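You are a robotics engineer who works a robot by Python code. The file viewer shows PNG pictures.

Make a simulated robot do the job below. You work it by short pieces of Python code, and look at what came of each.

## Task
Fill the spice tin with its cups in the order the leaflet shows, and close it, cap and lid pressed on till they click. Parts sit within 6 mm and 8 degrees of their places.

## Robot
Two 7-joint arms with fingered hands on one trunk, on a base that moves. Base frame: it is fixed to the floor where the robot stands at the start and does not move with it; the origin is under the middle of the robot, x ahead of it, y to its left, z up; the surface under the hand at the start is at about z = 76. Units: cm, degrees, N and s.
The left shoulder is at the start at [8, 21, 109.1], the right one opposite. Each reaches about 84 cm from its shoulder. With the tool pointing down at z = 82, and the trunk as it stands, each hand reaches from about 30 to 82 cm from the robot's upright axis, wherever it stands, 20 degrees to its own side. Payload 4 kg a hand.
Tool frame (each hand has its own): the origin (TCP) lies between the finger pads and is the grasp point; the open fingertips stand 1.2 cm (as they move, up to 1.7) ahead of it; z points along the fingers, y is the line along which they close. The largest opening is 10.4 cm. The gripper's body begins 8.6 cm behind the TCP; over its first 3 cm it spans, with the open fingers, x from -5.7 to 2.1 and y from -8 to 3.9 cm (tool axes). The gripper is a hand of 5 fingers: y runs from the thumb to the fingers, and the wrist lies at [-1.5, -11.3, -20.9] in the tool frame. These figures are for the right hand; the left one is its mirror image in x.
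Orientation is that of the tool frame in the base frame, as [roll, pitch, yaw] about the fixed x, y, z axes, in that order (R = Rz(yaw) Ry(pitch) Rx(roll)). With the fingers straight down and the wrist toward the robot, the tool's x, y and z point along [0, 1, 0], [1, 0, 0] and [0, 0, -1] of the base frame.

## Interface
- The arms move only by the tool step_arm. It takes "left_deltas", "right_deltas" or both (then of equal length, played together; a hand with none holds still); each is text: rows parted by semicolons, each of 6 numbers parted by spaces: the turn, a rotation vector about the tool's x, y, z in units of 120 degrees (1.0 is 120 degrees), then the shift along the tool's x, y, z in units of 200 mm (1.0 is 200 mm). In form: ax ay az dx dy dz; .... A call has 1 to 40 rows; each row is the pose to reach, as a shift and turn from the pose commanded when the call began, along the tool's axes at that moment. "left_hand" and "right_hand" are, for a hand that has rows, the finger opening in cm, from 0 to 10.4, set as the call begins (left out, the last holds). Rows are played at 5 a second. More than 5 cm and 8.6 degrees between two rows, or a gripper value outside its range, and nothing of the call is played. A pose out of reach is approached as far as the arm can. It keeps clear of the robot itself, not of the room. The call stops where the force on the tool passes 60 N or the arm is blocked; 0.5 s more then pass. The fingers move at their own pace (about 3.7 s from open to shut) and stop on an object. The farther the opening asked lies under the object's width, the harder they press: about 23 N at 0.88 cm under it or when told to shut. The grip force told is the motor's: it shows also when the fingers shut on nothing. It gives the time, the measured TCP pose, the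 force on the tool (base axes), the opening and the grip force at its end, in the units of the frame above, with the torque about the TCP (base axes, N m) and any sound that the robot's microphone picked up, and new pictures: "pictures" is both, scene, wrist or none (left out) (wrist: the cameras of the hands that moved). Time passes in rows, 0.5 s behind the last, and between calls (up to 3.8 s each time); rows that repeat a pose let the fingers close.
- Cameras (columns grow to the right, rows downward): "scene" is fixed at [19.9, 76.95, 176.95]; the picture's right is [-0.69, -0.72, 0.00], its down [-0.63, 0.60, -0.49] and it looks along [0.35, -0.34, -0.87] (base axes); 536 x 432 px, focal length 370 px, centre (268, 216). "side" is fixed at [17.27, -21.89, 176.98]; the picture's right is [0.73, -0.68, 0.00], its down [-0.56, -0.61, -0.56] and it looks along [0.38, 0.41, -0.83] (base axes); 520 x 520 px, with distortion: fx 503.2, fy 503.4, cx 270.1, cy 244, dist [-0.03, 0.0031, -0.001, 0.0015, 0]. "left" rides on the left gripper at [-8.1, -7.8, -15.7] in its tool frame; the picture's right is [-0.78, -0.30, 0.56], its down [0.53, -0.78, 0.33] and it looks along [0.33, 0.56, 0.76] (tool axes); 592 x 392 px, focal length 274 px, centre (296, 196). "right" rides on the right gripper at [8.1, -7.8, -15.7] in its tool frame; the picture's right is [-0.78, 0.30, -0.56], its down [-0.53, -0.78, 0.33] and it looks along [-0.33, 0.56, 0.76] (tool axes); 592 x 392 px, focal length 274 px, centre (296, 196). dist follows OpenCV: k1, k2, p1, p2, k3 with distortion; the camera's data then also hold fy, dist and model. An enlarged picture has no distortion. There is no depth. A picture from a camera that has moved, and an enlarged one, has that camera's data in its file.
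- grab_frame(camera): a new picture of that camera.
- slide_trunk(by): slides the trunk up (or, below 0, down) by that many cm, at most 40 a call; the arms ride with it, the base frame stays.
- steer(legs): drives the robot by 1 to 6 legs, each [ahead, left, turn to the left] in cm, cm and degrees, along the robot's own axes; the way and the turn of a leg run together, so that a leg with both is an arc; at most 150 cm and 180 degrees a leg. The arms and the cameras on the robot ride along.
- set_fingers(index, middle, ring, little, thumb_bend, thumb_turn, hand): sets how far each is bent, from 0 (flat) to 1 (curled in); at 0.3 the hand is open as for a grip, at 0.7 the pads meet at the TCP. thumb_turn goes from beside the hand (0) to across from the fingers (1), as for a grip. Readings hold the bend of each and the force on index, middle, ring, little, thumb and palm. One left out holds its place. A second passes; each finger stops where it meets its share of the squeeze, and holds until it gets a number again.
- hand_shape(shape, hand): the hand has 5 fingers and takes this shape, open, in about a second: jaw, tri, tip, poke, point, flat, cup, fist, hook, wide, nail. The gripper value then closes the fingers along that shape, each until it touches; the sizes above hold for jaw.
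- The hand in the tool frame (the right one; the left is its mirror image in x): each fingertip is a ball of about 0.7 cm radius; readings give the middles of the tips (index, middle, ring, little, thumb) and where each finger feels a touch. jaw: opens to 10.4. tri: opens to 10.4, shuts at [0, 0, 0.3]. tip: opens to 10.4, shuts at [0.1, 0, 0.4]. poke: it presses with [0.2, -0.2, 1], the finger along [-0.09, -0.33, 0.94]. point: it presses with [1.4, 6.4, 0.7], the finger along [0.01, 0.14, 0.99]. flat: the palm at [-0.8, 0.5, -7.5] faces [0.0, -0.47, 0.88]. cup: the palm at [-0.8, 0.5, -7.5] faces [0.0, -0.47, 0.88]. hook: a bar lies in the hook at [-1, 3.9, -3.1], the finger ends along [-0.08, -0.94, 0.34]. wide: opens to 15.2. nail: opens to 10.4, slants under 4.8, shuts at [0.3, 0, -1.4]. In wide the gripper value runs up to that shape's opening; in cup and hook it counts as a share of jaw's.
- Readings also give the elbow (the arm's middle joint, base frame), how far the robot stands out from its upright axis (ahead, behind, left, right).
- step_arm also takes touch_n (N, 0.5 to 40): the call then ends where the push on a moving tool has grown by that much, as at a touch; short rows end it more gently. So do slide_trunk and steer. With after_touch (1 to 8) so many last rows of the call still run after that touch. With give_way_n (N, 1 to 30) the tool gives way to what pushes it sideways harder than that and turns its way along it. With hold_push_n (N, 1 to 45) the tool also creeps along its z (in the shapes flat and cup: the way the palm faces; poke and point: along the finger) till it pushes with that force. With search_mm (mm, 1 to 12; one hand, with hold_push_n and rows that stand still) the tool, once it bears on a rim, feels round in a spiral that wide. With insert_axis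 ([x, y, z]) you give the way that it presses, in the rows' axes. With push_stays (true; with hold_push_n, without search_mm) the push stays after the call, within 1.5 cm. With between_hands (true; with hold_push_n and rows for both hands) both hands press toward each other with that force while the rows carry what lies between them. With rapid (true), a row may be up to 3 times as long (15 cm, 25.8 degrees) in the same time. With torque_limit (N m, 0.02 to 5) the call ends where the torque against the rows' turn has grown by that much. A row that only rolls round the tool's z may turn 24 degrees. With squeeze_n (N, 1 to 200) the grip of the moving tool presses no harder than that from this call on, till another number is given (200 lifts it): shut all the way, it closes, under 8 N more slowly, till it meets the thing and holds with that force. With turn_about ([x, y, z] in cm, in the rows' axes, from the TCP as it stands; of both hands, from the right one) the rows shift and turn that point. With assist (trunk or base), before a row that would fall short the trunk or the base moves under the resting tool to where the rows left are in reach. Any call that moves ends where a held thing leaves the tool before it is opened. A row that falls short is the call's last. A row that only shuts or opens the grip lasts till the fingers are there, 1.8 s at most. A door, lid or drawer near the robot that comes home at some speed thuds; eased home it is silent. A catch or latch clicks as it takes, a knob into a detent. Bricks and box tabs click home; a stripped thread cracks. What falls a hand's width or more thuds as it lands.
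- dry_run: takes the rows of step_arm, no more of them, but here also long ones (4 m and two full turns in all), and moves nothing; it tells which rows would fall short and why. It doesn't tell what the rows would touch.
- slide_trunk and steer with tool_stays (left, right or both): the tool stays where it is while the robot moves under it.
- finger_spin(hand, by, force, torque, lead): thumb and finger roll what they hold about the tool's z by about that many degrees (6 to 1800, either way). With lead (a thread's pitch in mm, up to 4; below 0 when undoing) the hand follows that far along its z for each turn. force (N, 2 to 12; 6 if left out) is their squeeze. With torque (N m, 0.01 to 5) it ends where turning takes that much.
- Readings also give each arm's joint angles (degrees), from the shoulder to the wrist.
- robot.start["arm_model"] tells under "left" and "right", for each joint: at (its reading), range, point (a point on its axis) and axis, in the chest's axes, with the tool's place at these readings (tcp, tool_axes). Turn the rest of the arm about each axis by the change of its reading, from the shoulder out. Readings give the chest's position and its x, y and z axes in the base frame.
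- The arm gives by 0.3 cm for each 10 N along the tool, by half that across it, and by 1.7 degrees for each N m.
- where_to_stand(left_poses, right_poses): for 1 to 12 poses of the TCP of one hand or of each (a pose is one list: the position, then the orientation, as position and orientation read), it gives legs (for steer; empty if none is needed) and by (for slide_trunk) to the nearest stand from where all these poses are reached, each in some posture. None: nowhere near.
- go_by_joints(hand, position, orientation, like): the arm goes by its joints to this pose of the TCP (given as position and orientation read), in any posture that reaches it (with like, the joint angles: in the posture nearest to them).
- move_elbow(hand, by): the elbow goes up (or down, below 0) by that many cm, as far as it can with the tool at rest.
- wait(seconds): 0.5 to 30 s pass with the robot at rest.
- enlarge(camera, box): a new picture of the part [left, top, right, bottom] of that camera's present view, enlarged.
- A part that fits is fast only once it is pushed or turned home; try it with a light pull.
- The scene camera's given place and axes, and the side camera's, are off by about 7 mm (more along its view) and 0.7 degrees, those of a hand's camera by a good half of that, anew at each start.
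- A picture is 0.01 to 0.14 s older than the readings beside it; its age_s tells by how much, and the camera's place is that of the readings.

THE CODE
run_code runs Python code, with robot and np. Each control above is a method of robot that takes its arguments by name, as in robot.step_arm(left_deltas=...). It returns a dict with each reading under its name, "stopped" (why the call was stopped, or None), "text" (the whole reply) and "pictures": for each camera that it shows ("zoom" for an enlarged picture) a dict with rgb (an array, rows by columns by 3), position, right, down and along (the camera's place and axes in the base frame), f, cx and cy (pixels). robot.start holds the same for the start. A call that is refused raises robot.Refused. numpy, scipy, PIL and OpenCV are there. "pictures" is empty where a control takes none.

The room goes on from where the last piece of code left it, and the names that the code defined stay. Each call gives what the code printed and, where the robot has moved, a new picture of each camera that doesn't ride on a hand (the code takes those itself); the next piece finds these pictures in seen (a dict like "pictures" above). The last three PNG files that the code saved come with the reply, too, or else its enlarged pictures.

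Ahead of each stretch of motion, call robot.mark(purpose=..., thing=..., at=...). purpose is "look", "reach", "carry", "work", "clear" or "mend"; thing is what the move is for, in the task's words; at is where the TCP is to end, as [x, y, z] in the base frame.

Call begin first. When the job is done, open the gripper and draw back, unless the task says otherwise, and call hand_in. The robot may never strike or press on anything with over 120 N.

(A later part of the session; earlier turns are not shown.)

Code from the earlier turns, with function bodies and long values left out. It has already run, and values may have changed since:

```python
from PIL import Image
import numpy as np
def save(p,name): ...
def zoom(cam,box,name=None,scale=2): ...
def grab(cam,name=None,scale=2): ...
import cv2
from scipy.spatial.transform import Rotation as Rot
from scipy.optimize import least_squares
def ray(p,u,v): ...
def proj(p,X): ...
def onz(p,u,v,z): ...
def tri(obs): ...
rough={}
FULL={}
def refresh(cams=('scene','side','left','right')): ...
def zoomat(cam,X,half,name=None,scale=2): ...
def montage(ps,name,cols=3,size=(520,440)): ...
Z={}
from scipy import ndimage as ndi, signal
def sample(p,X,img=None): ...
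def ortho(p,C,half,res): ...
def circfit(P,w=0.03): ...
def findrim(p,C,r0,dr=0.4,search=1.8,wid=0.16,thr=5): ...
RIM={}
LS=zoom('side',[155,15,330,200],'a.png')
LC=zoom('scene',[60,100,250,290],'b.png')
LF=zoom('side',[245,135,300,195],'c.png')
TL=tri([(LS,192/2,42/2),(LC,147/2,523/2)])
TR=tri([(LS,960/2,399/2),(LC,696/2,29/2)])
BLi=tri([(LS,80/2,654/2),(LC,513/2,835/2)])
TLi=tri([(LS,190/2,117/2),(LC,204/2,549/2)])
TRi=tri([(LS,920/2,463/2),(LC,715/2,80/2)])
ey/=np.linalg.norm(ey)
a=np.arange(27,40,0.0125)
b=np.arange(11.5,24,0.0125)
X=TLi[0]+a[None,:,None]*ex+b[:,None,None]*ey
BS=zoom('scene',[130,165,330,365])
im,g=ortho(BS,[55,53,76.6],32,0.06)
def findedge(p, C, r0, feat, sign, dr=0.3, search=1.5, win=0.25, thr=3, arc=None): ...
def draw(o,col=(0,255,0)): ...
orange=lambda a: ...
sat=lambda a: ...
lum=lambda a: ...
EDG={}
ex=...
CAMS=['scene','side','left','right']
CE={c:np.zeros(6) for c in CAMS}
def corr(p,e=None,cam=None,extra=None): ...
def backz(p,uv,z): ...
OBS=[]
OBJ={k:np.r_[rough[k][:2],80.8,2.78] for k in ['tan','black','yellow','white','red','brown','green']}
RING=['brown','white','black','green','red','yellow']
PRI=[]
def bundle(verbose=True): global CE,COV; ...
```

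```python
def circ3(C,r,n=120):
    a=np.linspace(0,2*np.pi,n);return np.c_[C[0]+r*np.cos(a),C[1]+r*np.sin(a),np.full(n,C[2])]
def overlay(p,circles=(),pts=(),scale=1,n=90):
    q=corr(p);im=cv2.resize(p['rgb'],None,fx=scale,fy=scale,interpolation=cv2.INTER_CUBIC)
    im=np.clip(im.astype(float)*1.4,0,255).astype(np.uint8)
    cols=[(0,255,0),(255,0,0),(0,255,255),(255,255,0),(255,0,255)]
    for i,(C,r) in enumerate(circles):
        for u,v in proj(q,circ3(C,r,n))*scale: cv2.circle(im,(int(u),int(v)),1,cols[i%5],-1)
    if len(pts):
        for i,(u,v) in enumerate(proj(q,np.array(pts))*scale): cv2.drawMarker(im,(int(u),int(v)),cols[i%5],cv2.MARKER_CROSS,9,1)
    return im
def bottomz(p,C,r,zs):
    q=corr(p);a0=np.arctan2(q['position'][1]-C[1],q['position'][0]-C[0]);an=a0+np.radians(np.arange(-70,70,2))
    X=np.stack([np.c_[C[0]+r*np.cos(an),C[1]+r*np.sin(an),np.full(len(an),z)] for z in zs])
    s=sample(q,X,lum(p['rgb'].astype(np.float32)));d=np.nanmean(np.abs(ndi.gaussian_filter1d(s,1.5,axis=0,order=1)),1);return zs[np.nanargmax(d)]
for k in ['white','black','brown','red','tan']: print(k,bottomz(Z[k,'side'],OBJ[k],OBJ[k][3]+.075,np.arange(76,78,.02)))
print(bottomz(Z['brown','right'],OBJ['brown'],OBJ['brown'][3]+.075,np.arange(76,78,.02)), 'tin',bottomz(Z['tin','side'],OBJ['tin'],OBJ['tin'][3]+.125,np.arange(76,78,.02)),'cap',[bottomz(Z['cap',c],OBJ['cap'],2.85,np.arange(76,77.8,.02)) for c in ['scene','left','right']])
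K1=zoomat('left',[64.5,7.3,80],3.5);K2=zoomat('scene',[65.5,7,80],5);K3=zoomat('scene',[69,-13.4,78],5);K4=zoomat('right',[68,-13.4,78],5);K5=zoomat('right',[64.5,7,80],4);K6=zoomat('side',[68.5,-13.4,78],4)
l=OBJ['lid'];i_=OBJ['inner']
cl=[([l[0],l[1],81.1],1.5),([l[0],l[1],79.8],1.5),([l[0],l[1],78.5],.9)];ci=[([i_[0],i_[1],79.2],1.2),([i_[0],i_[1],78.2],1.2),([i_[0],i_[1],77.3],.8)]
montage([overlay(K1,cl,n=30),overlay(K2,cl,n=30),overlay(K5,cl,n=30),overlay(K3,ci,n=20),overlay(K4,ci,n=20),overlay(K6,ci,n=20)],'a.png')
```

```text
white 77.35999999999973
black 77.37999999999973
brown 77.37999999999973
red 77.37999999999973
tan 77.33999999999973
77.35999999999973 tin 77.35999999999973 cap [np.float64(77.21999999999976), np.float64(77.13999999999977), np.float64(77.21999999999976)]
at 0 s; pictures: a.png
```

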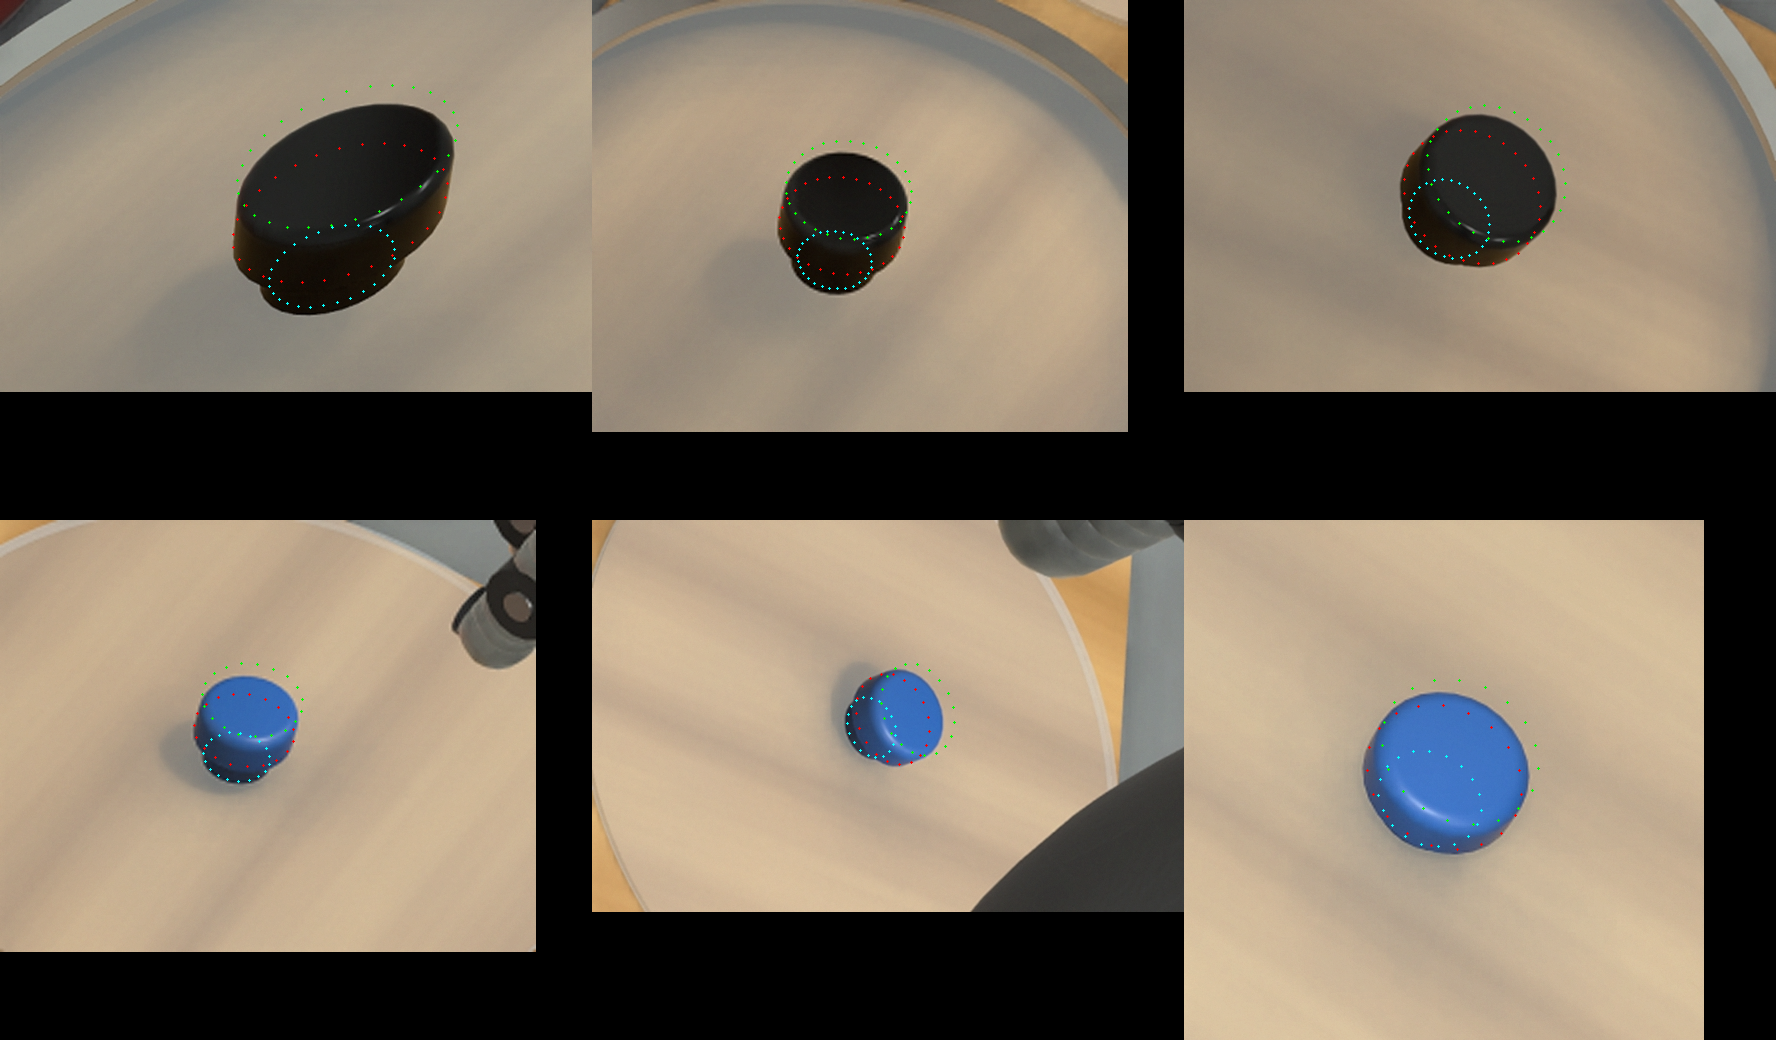

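```python
AM=robot.start['arm_model']
def fk(h,q,full=False):
    m=AM[h];R=np.eye(3);t=np.zeros(3);pts=[];axs=[]
    for i in range(7):
        a=np.array(m['axis'][i]);a=a/np.linalg.norm(a);p=np.array(m['point'][i])
        pts.append(R@p+t);axs.append(R@a)
        Ri=cv2.Rodrigues(a*np.radians(q[i]-m['at'][i]))[0];t=R@(p-Ri@p)+t;R=R@Ri
    P=R@np.array(m['tcp'])+t;RT=R@np.array(m['tool_axes']).T
    return (P,RT,np.array(pts),np.array(axs)) if full else (P,RT)
R0m=np.array([[0,1,0],[1,0,0],[0,0,-1.]]).T
def Rz(a): return Rot.from_euler('z',a,degrees=True).as_matrix()
def TR_(psi,tilt_y=0,tilt_x=0): return Rz(psi)@R0m@Rot.from_euler('y',tilt_y,degrees=True).as_matrix()@Rot.from_euler('x',tilt_x,degrees=True).as_matrix()
def ik(h,P,R,stand,q0=None):
    x,y,hd,z=stand;Rc=Rz(hd);Pc=Rc.T@(np.array(P)-[x,y,z]);Rt=Rc.T@R
    rg=np.array(AM[h]['range']);q=np.array(AM[h]['at'] if q0 is None else q0,float);q=np.clip(q,rg[:,0]+3,rg[:,1]-3)
    mid=rg.mean(1);hw=(rg[:,1]-rg[:,0])/2
    for it in range(120):
        p,r,pts,axs=fk(h,q,True);e=np.r_[Pc-p,20*cv2.Rodrigues(Rt@r.T)[0].ravel()]
        J=np.r_[np.cross(axs,p-pts).T,20*axs.T];Jp=J.T@np.linalg.inv(J@J.T+2*np.eye(6))
        dq=np.degrees(Jp@e)
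        if it<90:
            n=np.linalg.svd(J)[2][-1];dq+=n*(n@(-8*((q-mid)/hw)**7))
        dq*=min(1,15/np.abs(dq).max());q=np.clip(q+dq,rg[:,0],rg[:,1])
    return q,np.linalg.norm(e),(hw-np.abs(q-mid)).min(),Rc@pts[3]+[x,y,z]
HD=10.6
def slot(k,rad=5.95):
    ph={'yellow':0,'brown':60,'white':120,'black':180,'green':240,'red':300}[k]+HD
    return OBJ['tin'][:2]+rad*np.array([np.cos(np.radians(ph)),np.sin(np.radians(ph))]),ph
for stand in [(4,36,10,109),(4,36,10,118)]:
  print(stand)
  for h in ['left','right']:
    for nm,P in [('tin',[60.7,49.3,81.5]),('tinup',[60.7,49.3,90]),('tan',[61.8,76.9,80.5]),('white',[47.3,67.2,81]),('red',[43.9,73.6,81]),('brown',[69.7,37.1,81]),('green',[51.1,32,81]),('inner',[68,-13,78.5])]:
        s=''
        for psi in [-110,-80,-50,-20,10,40,70,100,130]:
            q,e,m,el=ik(h,P,TR_(psi),stand); s+=f' {psi}:'+(f'{m:3.0f}' if e<.3 else ' --')
        print(h,nm.ljust(6),s)
```

```text
(4, 36, 10, 109)
left tin     -110: 18 -80: 36 -50: 48 -20: 48 10: 37 40: 25 70: 17 100:  8 130: --
left tinup   -110: 14 -80: 31 -50: 42 -20: 42 10: 34 40: 23 70: 14 100:  4 130: --
code13:23: RuntimeWarning: divide by zero encountered in scalar divide
  dq*=min(1,15/np.abs(dq).max());q=np.clip(q+dq,rg[:,0],rg[:,1])
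left tan     -110: -- -80: -- -50: 32 -20: 48 10: 49 40: 38 70: 25 100: 15 130: --
left white   -110: 20 -80: 31 -50: 37 -20: 39 10: 35 40: 25 70: 20 100: 16 130:  6
left red     -110: 18 -80: 28 -50: 33 -20: 30 10: 30 40: 26 70: 21 100: 17 130:  9
left brown   -110: -- -80: -- -50: 27 -20: 42 10: 38 40: 13 70: -- 100: -- 130: --
left green   -110: 34 -80: 46 -50: 50 -20: 40 10: 28 40: 20 70: 13 100:  3 130: --
left inner   -110: -- -80: -- -50: -- -20: -- 10: -- 40: -- 70: -- 100: -- 130: --
right tin     -110: -- -80: -- -50: 25 -20: 34 10: 38 40: 35 70: 25 100: 17 130:  3
right tinup   -110: -- -80: -- -50: 21 -20: 31 10: 33 40: 27 70: 17 100:  9 130:  8
right tan     -110: -- -80: -- -50: -- -20: -- 10: -- 40: -- 70: -- 100: -- 130: --
right white   -110: -- -80: -- -50: -- -20: 24 10: 35 40: 41 70: 38 100: 31 130:  8
right red     -110: -- -80: -- -50: -- -20: -- 10: 28 40: 42 70: 45 100: 29 130: --
right brown   -110: -- -80: -- -50: 32 -20: 40 10: 42 40: 35 70: 25 100: 12 130: --
right green   -110: 18 -80: 28 -50: 30 -20: 27 10: 23 40: 14 70:  6 100: 20 130: 23
right inner   -110: 14 -80: 45 -50: 52 -20: 46 10: 36 40:  6 70: -- 100: -- 130: --
(4, 36, 10, 118)
left tin     -110: -- -80: 40 -50: 55 -20: 57 10: 44 40: 28 70: 18 100: 14 130: --
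left tinup   -110: 18 -80: 36 -50: 48 -20: 48 10: 37 40: 25 70: 17 100:  8 130: --
left tan     -110: -- -80: -- -50: 21 -20: 48 10: 59 40: 48 70: 33 100: 24 130: --
left white   -110: 24 -80: 33 -50: 39 -20: 38 10: 38 40: 28 70:  9 100: 12 130:  6
left red     -110: 21 -80: 30 -50: 34 -20: 33 10: 37 40: 33 70: 15 100:  7 130:  9
left brown   -110: -- -80: -- -50: 14 -20: 32 10: 28 40: -- 70: -- 100: -- 130: --
left green   -110: 39 -80: 53 -50: 57 -20: 47 10: 30 40: 19 70: 13 100:  7 130: --
left inner   -110: -- -80: -- -50: -- -20: -- 10: -- 40: -- 70: -- 100: -- 130: --
right tin     -110: -- -80: -- -50: 27 -20: 41 10: 49 40: 48 70: 38 100: 29 130: --
right tinup   -110: -- -80: -- -50: 25 -20: 34 10: 38 40: 36 70: 26 100: 18 130:  2
right tan     -110: -- -80: -- -50: -- -20: -- 10: -- 40: -- 70: -- 100: -- 130: --
right white   -110: -- -80: -- -50: -- -20:  9 10: 42 40: 45 70: 51 100: 35 130: --
right red     -110: -- -80: -- -50: -- -20: -- 10: 15 40: 36 70: 37 100: 17 130: --
right brown   -110: -- -80: -- -50: 31 -20: 50 10: 54 40: 47 70: 37 100: -- 130: --
right green   -110: 22 -80: 29 -50: 26 -20: 29 10: 38 40: 33 70: 18 100:  8 130: 15
right inner   -110: -- -80: 34 -50: 48 -20: 47 10: 32 40: -- 70: -- 100: -- 130: --
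at 0 s; pictures: none, as the robot has not moved
```

```python
S=corr(FULL['scene'],cam='scene')
im,g=ortho(S,[10,25,12],60,0.15);im=np.clip(np.nan_to_num(im)*1.6,0,255).astype(np.uint8).copy()
for x in range(-40,70,10):
    for y in range(-30,90,10): cv2.circle(im,(int((85-y)/.15),int((70-x)/.15)),2 if (x or y) else 5,(0,255,0),-1)
Image.fromarray(im).save('a.png')
pz=zoom('side',[0,0,200,200],'b.png');pz['cam']='side'
for z in [88,92,96,100]:
    P=np.array([onz(S,u,v,z) for u,v in [(65,395),(125,326),(174,375),(85,345),(150,428)]]);P2=np.array([onz(corr(pz),u/2,v/2,z) for u,v in [(515,470),(350,350),(200,370),(470,395)]])
    print(z,circfit(P)[0],circfit(P2)[0])
def eul(R): return list(Rot.from_matrix(R).as_euler('xyz',degrees=True))
print(robot.where_to_stand(left_poses=[[61.8,76.9,80.5]+eul(TR_(-30)),[66.5,50.4,81]+eul(TR_(-80))],right_poses=[[68,-13,78.5]+eul(TR_(-20)),[62,55,81]+eul(TR_(-20))])['text'])
```

```text
88 [47.94 94.44 11.78] [46.97 98.09 12.66]
92 [46.67 93.65 11.25] [45.61 92.69 12.09]
96 [45.39 92.87 10.73] [44.26 87.28 11.52]
100 [44.12 92.08 10.2 ] [42.9  81.88 10.95]
legs: [[15.0, 30.0, 0.0], [0.0, 0.0, 15.0]]
by: -10.0
at 0 s; pictures: scene, side, a.png, b.png
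```

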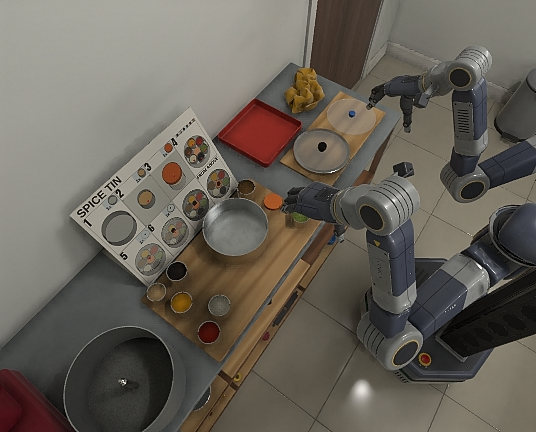

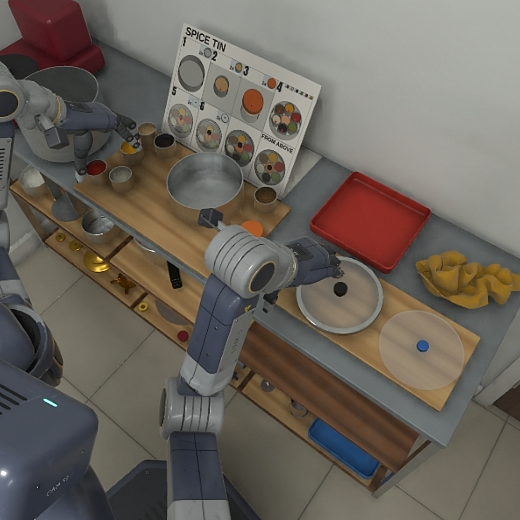

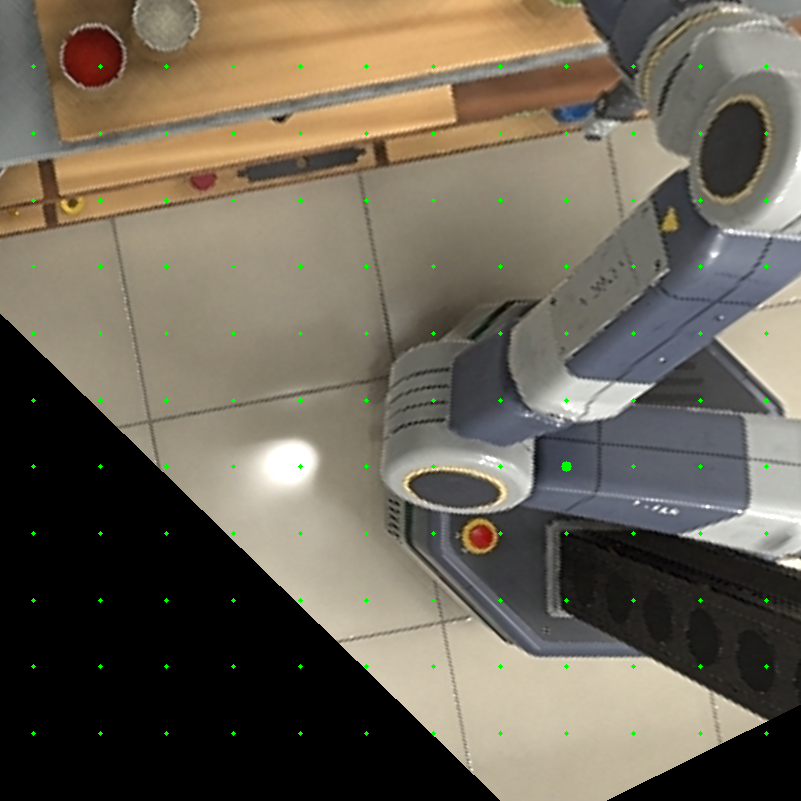

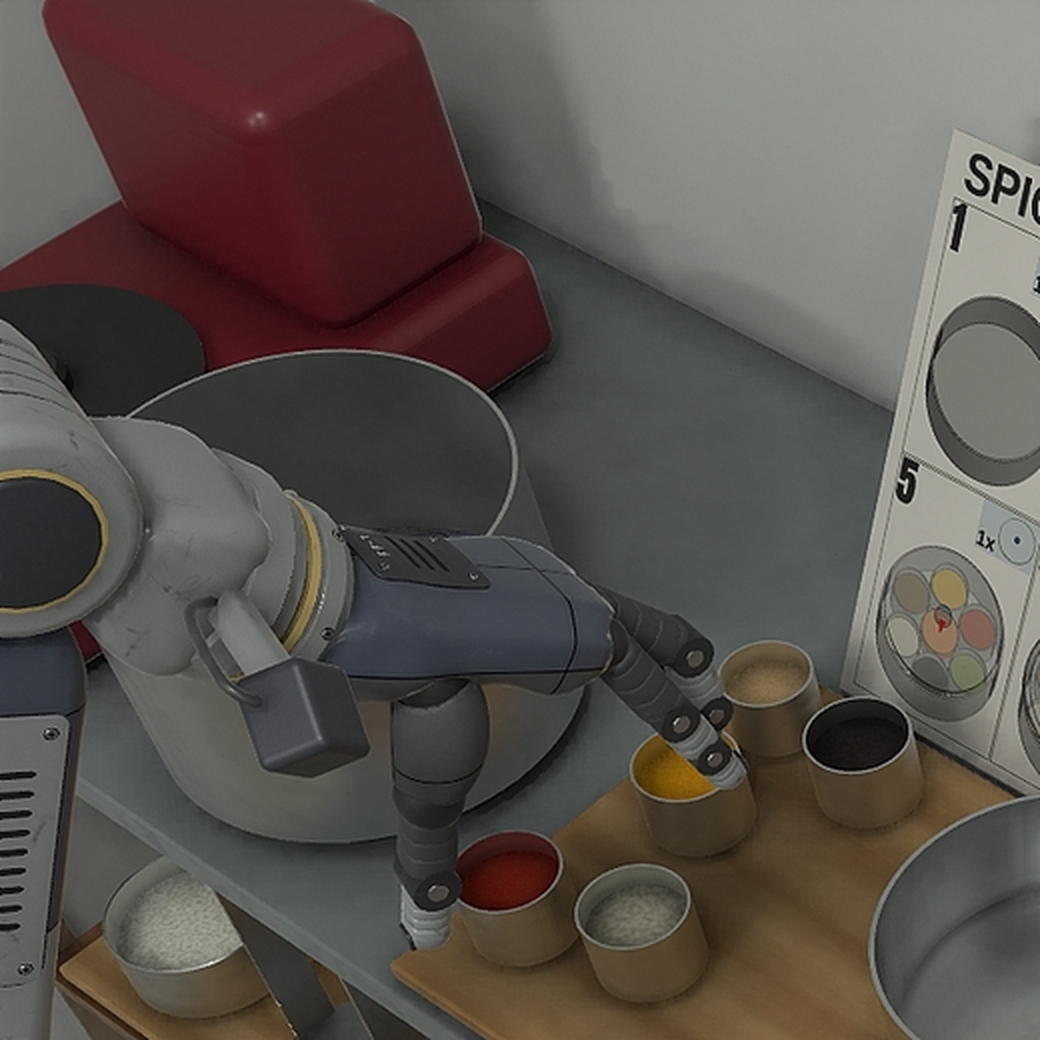

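```python
robot.mark(purpose='reach',thing='centre cup',at=[61.8,76.9,80.3])
ST=robot.steer(legs=[[8.2,36.4,10]])
print(ST['stopped'])
ST=robot.hand_shape(shape='tip',hand='left')
print(ST['text'])
refresh()
montage([FULL['left'],FULL['right']],'a.png',cols=2)
montage([zoomat('side',np.array(ST['left_position'])+[0,0,4],12),zoomat('scene',np.array(ST['left_position'])+[0,0,4],12)],'b.png',cols=2)
```

```text
None
clock: 3.5
left_position: [35.19, 86.8, 110.49]
left_orientation: [-179.8, 0.2, 100.0]
left_ft_force: [0.3, -0.1, 0.2]
left_wrist_torque: [0.02, 0.0, -0.02]
left_grip_width: 9.76
left_grip_force: 0.1
left_shape: tip
left_bend: [0.31, 0.92, 0.94, 0.92, 0.33, 0.97]
left_finger forces: [0.1, 0.0, 0.0, 0.0, 0.0, 0.0]
left_fingertips: [[-0.01, 5.78, 0.2], [0.88, -0.44, -4.62], [2.52, -0.76, -5.29], [3.6, -0.93, -5.65], [-0.06, -5.94, 0.23]]
left_joint angles: [77.1, 85.7, -28.0, 93.5, 79.3, -115.5, 6.5]
left_elbow: [9.73, 88.67, 105.22]
right_position: [50.82, 50.33, 105.07]
right_orientation: [-179.9, 0.1, 100.0]
right_ft_force: [0.0, 0.2, -0.1]
right_wrist_torque: [-0.01, -0.01, 0.01]
right_grip_width: 10.36
right_grip_force: 0.0
right_shape: jaw
right_bend: [0.3, 0.3, 0.3, 0.3, 0.3, 0.97]
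right_finger forces: [0.1, 0.1, 0.1, 0.1, 0.0, 0.1]
right_fingertips: [[0.52, 5.84, 0.3], [-1.05, 5.87, 0.43], [-2.77, 5.87, 0.01], [-4.28, 5.75, -1.96], [-0.02, -5.96, 0.18]]
right_joint angles: [-55.9, 73.9, 19.6, 86.1, -50.3, -115.4, 5.3]
right_elbow: [27.26, 43.67, 99.02]
trunk travel left (down, up): [-46.6, 37.4]
robot x, y, heading: [4.74, 36.43, 9.8]
stands out: [55.3, 27.0, 56.3, 29.7]
chest position: [4.98, 37.04, 109.0]
chest axes: [[0.985, 0.1726, -0.002], [-0.1726, 0.985, -0.0022], [0.0016, 0.0025, 1.0]]
at 4 s; pictures: scene, side, a.png, b.png
```

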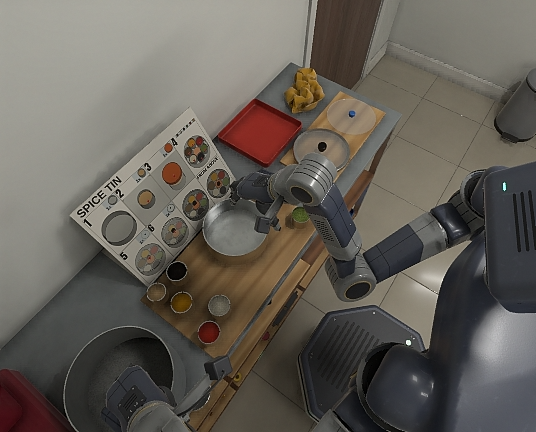

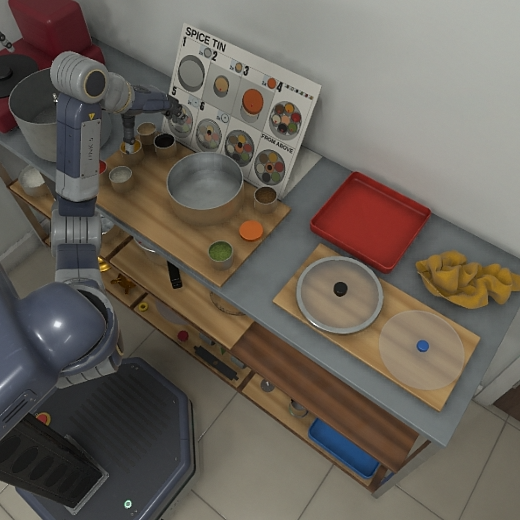

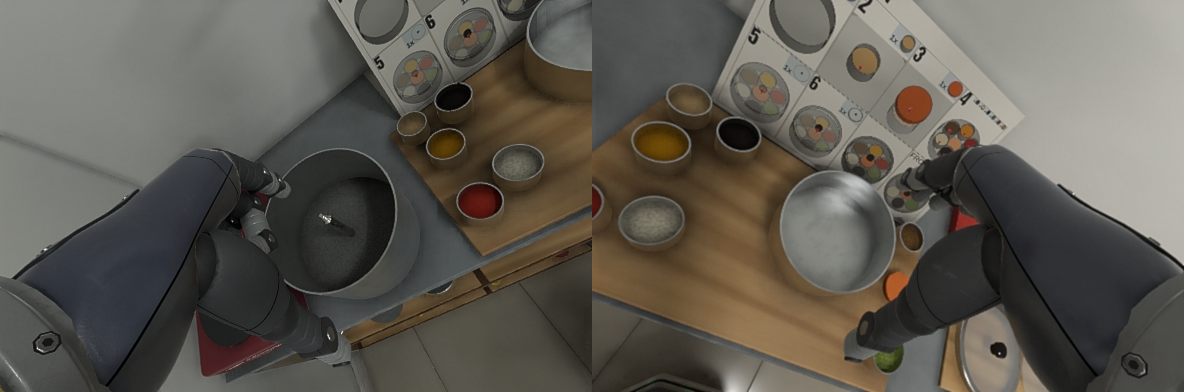

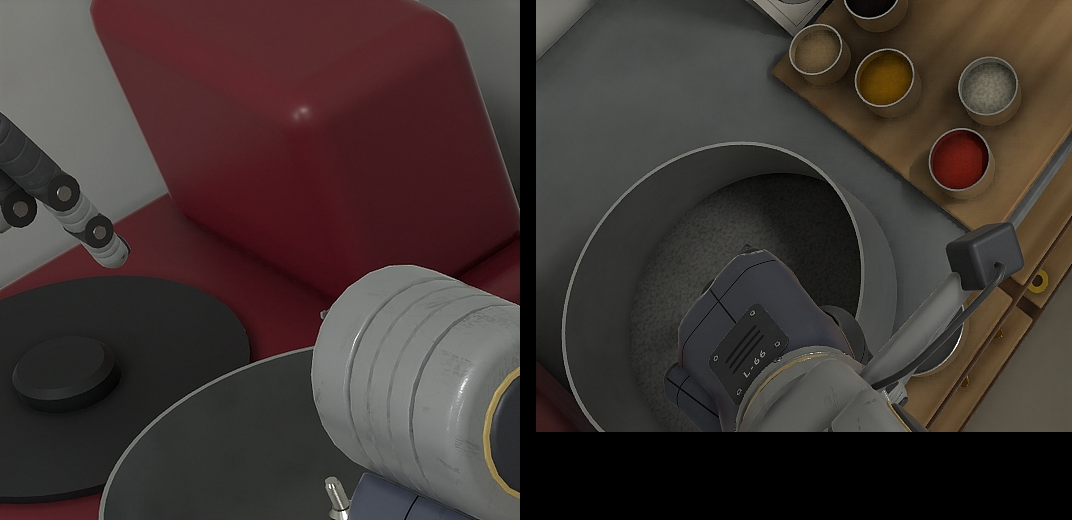

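```python
VN=[0]
def rimobs(cam,C,r,search=0.8,dr=0.12,half=None):
    p=zoomat(cam,np.array(C[:3]),half or (r*1.35+1.2)); q=corr(p)
    o=findrim(q,np.array(C[:3]),r,dr=dr,search=search,wid=0.16 if r<5 else 0.24); o['raw']=p; return o
def addview(cam,ks,minn=35):
    VN[0]+=1; FULL[cam]=grab(cam); out=[]
    for k in ks:
        try:
            o=rimobs(cam,OBJ[k],OBJ[k][3])
            ok=o['n']>=minn and abs(o['q'][2]-OBJ[k][3])<0.03*OBJ[k][3]+0.02
            print(cam,k,o['q'],o['q'][:2]-OBJ[k][:2],o['n'],round(o['rms'],3),'' if ok else 'REJ')
            if ok: OBS.append((k,cam,f'{cam}{VN[0]}' if cam in('left','right') else None,o['raw'],o['uv']))
            out.append(draw(o))
        except Exception as ex: print(cam,k,'fail',str(ex)[:50])
    return out
a=addview('left',['tan','black','yellow','white','red','tin'])
b=addview('right',['tan','black','yellow','white','tin','brown'])
c=addview('side',['green','tin'])
bundle()
montage(a+b,'a.png',cols=4)
```

```text
left tan [61.8  76.54  2.48] [-0.04 -0.34] 119 0.003 
left black [62.52 69.04  2.75] [-0.03 -0.33] 120 0.004 
left yellow [54.78 73.47  2.76] [-0.02 -0.32] 120 0.003 
left white [47.28 66.89  2.76] [ 0.01 -0.32] 120 0.003 
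left red [43.91 73.23  2.76] [ 0.01 -0.33] 120 0.003 
left tin [60.72 49.    9.17] [-0.   -0.29] 33 0.004 REJ
right tan [61.7  76.44  2.47] [-0.15 -0.43] 120 0.004 
right black [62.39 68.97  2.74] [-0.15 -0.4 ] 120 0.004 
right yellow [54.68 73.39  2.75] [-0.11 -0.41] 120 0.004 
right white [47.21 66.85  2.75] [-0.06 -0.36] 101 0.009 
right tin [60.58 48.97  9.16] [-0.14 -0.31] 106 0.014 
right brown [69.53 36.89  2.74] [-0.19 -0.26] 118 0.005 
side green [51.1  32.03  2.76] [-0.02  0.01] 120 0.003 
side tin [60.72 49.26  9.2 ] [-0.   -0.02] 116 0.013 
cost 28.891881835305245
scene [ 0.34  0.06  0.15 -0.23  0.36  0.17] [0.2  0.2  0.23 0.07 0.07 0.08]
side [-0.43  0.15  0.73  0.1  -0.09  0.09] [0.21 0.19 0.25 0.05 0.06 0.07]
left [-0.17 -0.25  0.19  0.4  -0.37  0.16] [0.17 0.16 0.24 0.08 0.08 0.08]
right [-0.01  0.09 -0.03  0.28 -0.2  -0.16] [0.17 0.17 0.25 0.08 0.08 0.08]
black [62.37 69.04 81.74  2.74] [0.22 0.19 0.25 0.01]
brown [69.48 37.03 81.74  2.74] [0.23 0.19 0.25 0.01]
cap [61.37 33.37 78.64  2.83] [0.22 0.18 0.26 0.03]
green [51.   31.96 81.74  2.74] [0.21 0.17 0.25 0.01]
inner [ 67.65 -12.83  77.55   8.84] [0.24 0.21 0.27 0.02]
lid [64.25  7.36 78.89  8.57] [0.23 0.19 0.26 0.02]
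red [43.86 73.22 81.74  2.74] [0.2  0.18 0.25 0.01]
tan [61.67 76.49 81.33  2.46] [0.22 0.19 0.25 0.01]
tin [60.55 49.09 84.32  9.14] [0.22 0.18 0.25 0.02]
white [47.21 66.91 81.74  2.74] [0.21 0.17 0.25 0.01]
yellow [54.67 73.44 81.74  2.74] [0.22 0.18 0.25 0.01]
{'left0': np.float64(0.02), 'left1': np.float64(0.02), 'right0': np.float64(0.06), 'right2': np.float64(0.06)}
at 6 s; pictures: none, as the robot has not moved
```

```python
from scipy.spatial.transform import Slerp
def pose(h,s=None):
    s=s or ST; return np.array(s[h+'_position'],float),Rot.from_euler('xyz',s[h+'_orientation'],degrees=True).as_matrix()
def psi_of(R): return np.degrees(np.arctan2(R[1,1],R[0,1]))
def tips(h,s=None):
    s=s or ST;P,R=pose(h,s);return P+np.array(s[h+'_fingertips'])@R.T
def curve(pts,rad):
    pts=[np.array(p,float) for p in pts];out=[pts[0]]
    for i in range(1,len(pts)-1):
        a,b,c=pts[i-1:i+2];la,lc=np.linalg.norm(a-b),np.linalg.norm(c-b);r=rad[i-1] if hasattr(rad,'__len__') else rad
        p0=b+(a-b)/la*min(r,la*(.5 if i>1 else .9));p2=b+(c-b)/lc*min(r,lc*(.5 if i<len(pts)-2 else .9))
        for t in np.linspace(0,1,15): out.append((1-t)**2*p0+2*t*(1-t)*b+t*t*p2)
    out.append(pts[-1]);out=np.array(out);s=np.r_[0,np.cumsum(np.linalg.norm(np.diff(out,axis=0),axis=1)+1e-9)];return out,s
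def prof(n):
    if n<=2: return np.arange(1,n+1)/n
    k=np.arange(n)+.5;ramp=min(3.,n/2);v=np.minimum(1,np.minimum(k+.25,n-k+.25)/ramp);return np.cumsum(v)/v.sum()
def need(h,way,R,step,rad,rstep):
    P0,R0_=pose(h);c,s=curve([P0]+list(way),rad);ang=0 if R is None else np.degrees(Rot.from_matrix(R0_.T@R).magnitude())
    for n in range(1,60):
        d=np.diff(np.r_[0,prof(n)]).max()
        if d*s[-1]<=step and d*ang<=rstep: return n
def path(h,way,R,n,rad):
    P0,R0_=pose(h);c,s=curve([P0]+list(way),rad);u=prof(n)
    Ps=np.stack([np.interp(u*s[-1],s,c[:,i]) for i in range(3)],1)
    rv=np.zeros(3) if R is None else Rot.from_matrix(R0_.T@R).as_rotvec()
    return [(Ps[i],R0_@Rot.from_rotvec(rv*u[i]).as_matrix()) for i in range(n)]
def rows(h,ps):
    P0,R0_=pose(h)
    return '; '.join(' '.join(f'{v:.5f}' for v in np.r_[np.degrees(Rot.from_matrix(R0_.T@R).as_rotvec())/120,R0_.T@(P-P0)/20]) for P,R in ps)
def show(h):
    P,R=pose(h);print(h,P,'psi',round(psi_of(R),1),'z-axis',R[:,2].round(3),'F',ST[h+'_ft_force'],'T',ST[h+'_wrist_torque'],'w',ST[h+'_grip_width'],'gf',ST[h+'_grip_force'],'ff',ST[h+'_finger forces'],'elbow',ST[h+'_elbow']);print('   tips',ST[h+'_fingertips'],'q',ST[h+'_joint angles'])
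BASEKEYS=set(robot.start.keys())
def report(hs):
    print('t',ST['clock'],'stopped:',ST['stopped'],{k:ST[k] for k in ST if k not in BASEKEYS},'|',[l for l in ST['text'].split('\n') if l.split(':')[0] not in ST])
    for h in hs: show(h)
def move(left=None,right=None,step=4.2,rad=5,rstep=8.2,dry=False,hold=0,**kw):
    global ST
    sp={h:v for h,v in (('left',left),('right',right)) if v is not None}
    n=max(need(h,v[0],v[1],step,rad,rstep) for h,v in sp.items())
    a={}
    for h,v in sp.items():
        ps=path(h,v[0],v[1],n,rad);a[h+'_deltas']=rows(h,ps+[ps[-1]]*hold)
    if dry: r=robot.dry_run(**a);print('dry',n,r['text']);return r
    ST=robot.step_arm(**a,**kw);report(sp);return ST
def still(h,n=1,**kw):
    global ST
    ST=robot.step_arm(**{h+'_deltas':'; '.join(['0 0 0 0 0 0']*n)},**kw);report([h]);return ST
t=OBJ['tan']
mv=dict(left=([[t[0]-2,t[1]-1,99],[t[0],t[1],86]],TR_(59)),right=([[56,20,96]],TR_(10)),rad=10)
r=move(**mv,dry=True);print({k:v for k,v in r.items() if k!='text'})
```

```text
dry 13 every row is in reach
left fingertips at the last pose, as now bent (base frame): [[64.6, 81.3, 85.9], [60.7, 76.5, 90.8], [59.1, 77.0, 91.7], [58.1, 77.4, 92.2], [58.5, 71.2, 85.9]]
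right fingertips at the last pose, as now bent (base frame): [[61.5, 21.5, 95.7], [61.8, 19.8, 95.6], [62.1, 18.1, 96.0], [62.2, 16.6, 97.9], [50.0, 18.9, 95.8]]
{'stopped': None, 'every row is in reach': '', 'left fingertips at the last pose, as now bent (base frame)': [[64.6, 81.3, 85.9], [60.7, 76.5, 90.8], [59.1, 77.0, 91.7], [58.1, 77.4, 92.2], [58.5, 71.2, 85.9]], 'right fingertips at the last pose, as now bent (base frame)': [[61.5, 21.5, 95.7], [61.8, 19.8, 95.6], [62.1, 18.1, 96.0], [62.2, 16.6, 97.9], [50.0, 18.9, 95.8]], 'pictures': {}}
at 8 s; pictures: scene, side
```

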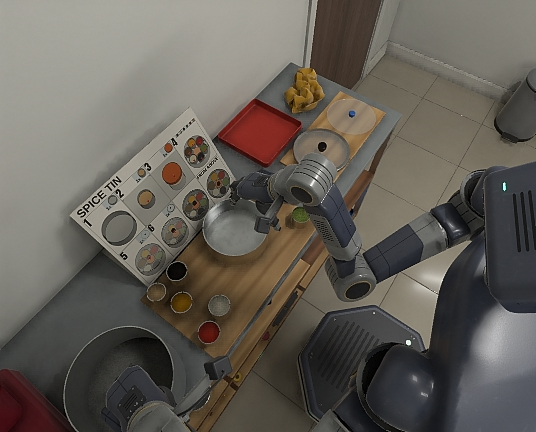

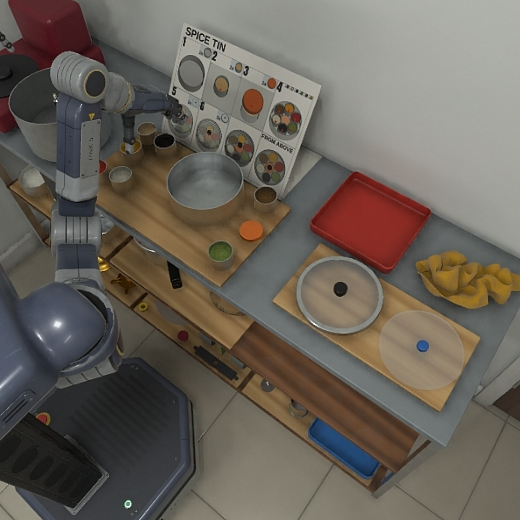

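```python
robot.mark(purpose='reach',thing='centre cup',at=[t[0],t[1],80.3])
move(left=([[t[0]-2,t[1]-1,99],[t[0],t[1],86]],TR_(59)),right=([[60,20,90]],TR_(45)),rad=10,left_hand=6.8,right_hand=7.5)
a=addview('left',['tan','black','yellow','tin'])
b=addview('right',['tin','brown','green'])
bundle()
montage([FULL['left'],FULL['right']],'a.png',cols=2)
q1=zoomat('side',np.array(ST['left_position'])+[0,0,2],9);q2=zoomat('scene',np.array(ST['left_position'])+[0,0,2],9);q3=zoomat('left',np.array(ST['left_position']),7)
montage([overlay(q,pts=tips('left')) for q in (q1,q2,q3)],'b.png')
```

```text
t 12.2 stopped: None {"left joints allow a turn about the tool's z of": [140.0, -70.0], "right joints allow a turn about the tool's z of": [230.0, -110.0]} | []
left [61.66 76.31 86.01] psi 59.0 z-axis [ 0.  0. -1.] F [-0.4, -0.1, 0.5] T [-0.01, 0.02, -0.02] w 6.98 gf 0.1 ff [0.0, 0.1, 0.0, 0.1, 0.0, 0.0] elbow [28.14, 81.93, 103.97]
   tips [[-0.02, 4.04, 0.45], [0.89, -0.42, -4.73], [2.49, -0.66, -5.6], [3.75, -0.84, -6.1], [0.02, -4.12, 0.27]] q [36.5, 80.6, -81.2, 72.8, 41.3, -90.7, 81.9]
right [59.74 20.   90.09] psi 44.7 z-axis [-0.01 -0.   -1.  ] F [-0.5, 0.4, -0.4] T [-0.01, 0.03, -0.01] w 7.63 gf 0.1 ff [0.0, 0.0, 0.0, 0.0, 0.0, 0.0] elbow [38.73, 37.25, 106.78]
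   tips [[0.62, 4.43, 0.42], [-1.15, 4.38, 0.38], [-2.71, 4.66, 0.02], [-4.29, 4.59, -1.46], [0.03, -4.51, 0.37]] q [-27.4, 86.5, 82.4, 96.6, -50.2, -104.5, -96.0]
left tan [61.81 76.65  2.46] [0.14 0.16] 112 0.008 
left black [62.53 69.2   2.74] [0.16 0.16] 120 0.004 
left yellow [54.82 73.6   2.74] [0.14 0.15] 51 0.007 
left tin fail 413 is not a number from 0 to 392
right tin [60.72 48.86  9.14] [ 0.16 -0.23] 45 0.018 
right brown [69.64 36.79  2.74] [ 0.16 -0.24] 85 0.005 
right green [51.15 31.72  2.75] [ 0.15 -0.24] 120 0.003 
cost 38.00584490945219
scene [ 0.23  0.1   0.06 -0.22  0.31  0.09] [0.13 0.16 0.2  0.07 0.07 0.06]
side [-0.25  0.05  0.71  0.1  -0.13  0.01] [0.14 0.16 0.22 0.05 0.05 0.05]
left [-0.2  -0.24  0.29  0.37 -0.42  0.08] [0.13 0.09 0.17 0.07 0.07 0.07]
right [-0.07 -0.1   0.08  0.34 -0.23 -0.23] [0.13 0.1  0.17 0.07 0.07 0.07]
black [62.51 69.22 81.62  2.75] [0.07 0.06 0.21 0.  ]
brown [69.69 37.16 81.63  2.75] [0.08 0.08 0.21 0.  ]
cap [61.57 33.48 78.53  2.83] [0.08 0.08 0.22 0.03]
green [51.17 32.05 81.63  2.75] [0.07 0.07 0.21 0.  ]
inner [ 67.93 -12.8   77.43   8.86] [0.11 0.12 0.22 0.02]
lid [64.5   7.42 78.77  8.59] [0.1  0.1  0.22 0.02]
red [43.95 73.38 81.63  2.75] [0.06 0.06 0.21 0.  ]
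tan [61.79 76.68 81.22  2.47] [0.07 0.06 0.21 0.  ]
tin [60.72 49.23 84.22  9.16] [0.07 0.07 0.21 0.01]
white [47.32 67.06 81.62  2.75] [0.06 0.06 0.21 0.  ]
yellow [54.79 73.62 81.62  2.75] [0.07 0.06 0.21 0.  ]
{'left0': np.float64(0.06), 'left1': np.float64(0.05), 'left4': np.float64(0.05), 'right0': np.float64(0.05), 'right2': np.float64(0.07), 'right5': np.float64(0.08)}
at 12 s; pictures: scene, side, a.png, b.png
```

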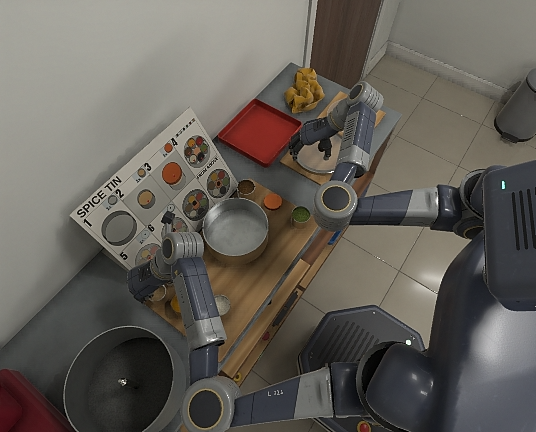

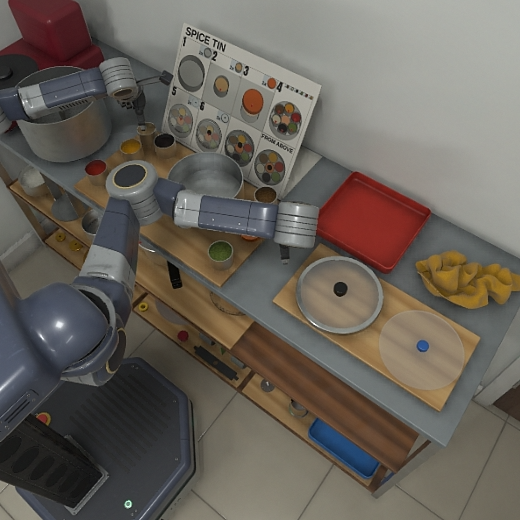

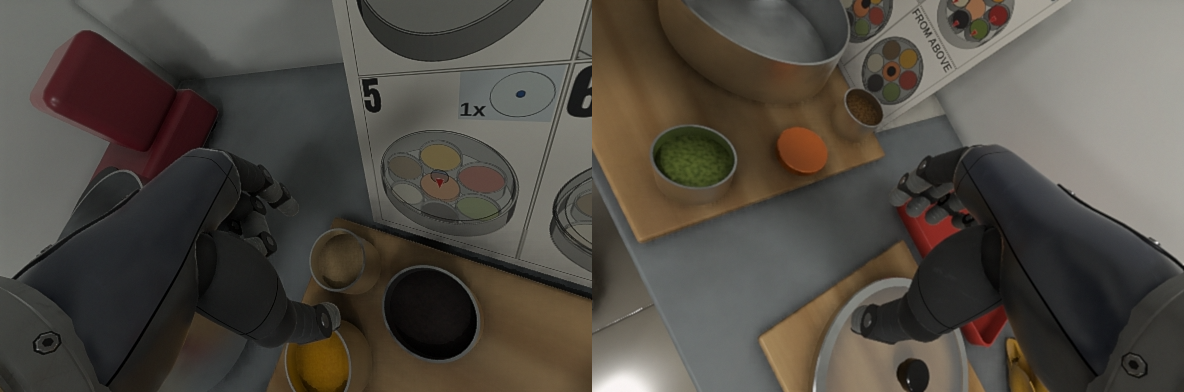

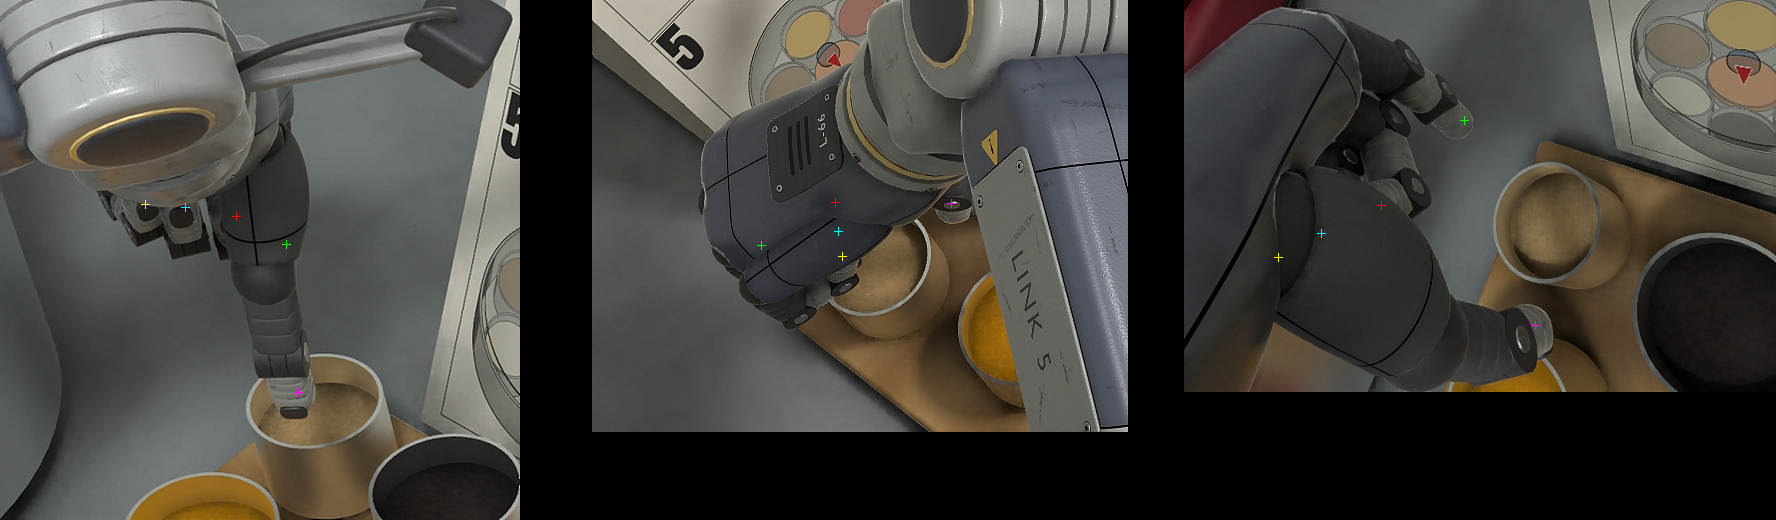

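```python
t=OBJ['tan']
move(left=([[t[0],t[1],80.6]],TR_(59)),step=2)
still('left',1,left_hand=0,squeeze_n=8)
a=addview('left',['black'])
o=rimobs('left',OBJ['tan'],OBJ['tan'][3]);print(o['q'],o['n'],o['rms'])
q3=zoomat('left',np.array(ST['left_position']),6);q1=zoomat('side',np.array(ST['left_position'])+[0,0,1],7)
montage([overlay(q,pts=tips('left'),scale=1.5) for q in (q1,q3)],'b.png',cols=2)
```

```text
t 13.3 stopped: None {"left joints allow a turn about the tool's z of": [130.0, -70.0]} | []
left [61.88 76.5  80.72] psi 59.0 z-axis [ 0.  0. -1.] F [-0.3, 0.8, -0.3] T [0.01, -0.02, -0.02] w 6.98 gf 0.0 ff [0.0, 0.0, 0.0, 0.0, 0.0, 0.0] elbow [27.42, 81.07, 101.11]
   tips [[-0.02, 4.04, 0.45], [0.89, -0.42, -4.73], [2.49, -0.66, -5.6], [3.75, -0.84, -6.1], [0.02, -4.12, 0.27]] q [36.4, 74.8, -83.9, 70.6, 36.7, -85.8, 83.5]
t 15.2 stopped: None {'left_mean force': [0.17, 0.06, 0.11], 'left_touch': [[0.02, 2.51, 0.41], None, None, None, [-0.03, -2.6, 0.18]], 'right_mean force': [-0.07, 0.16, 0.15], "left joints allow a turn about the tool's z of": [130.0, -70.0]} | []
left [61.85 76.5  80.74] psi 59.0 z-axis [ 0.  0. -1.] F [0.2, -0.2, 0.5] T [0.0, 0.01, 0.01] w 4.5 gf 7.8 ff [7.7, 0.0, 0.0, 0.0, 7.6, 0.0] elbow [27.49, 81.38, 101.22]
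   tips [[-0.02, 2.91, 0.43], [0.92, -0.44, -5.06], [2.51, -0.68, -5.97], [3.62, -0.85, -6.63], [0.01, -3.13, 0.2]] q [36.5, 74.8, -83.9, 70.7, 36.6, -85.8, 83.5]
left black [62.72 69.13  2.75] [ 0.21 -0.09] 116 0.008 
[61.83 76.38  2.49] 48 0.01903471201445134
at 15 s; pictures: scene, side, b.png
```

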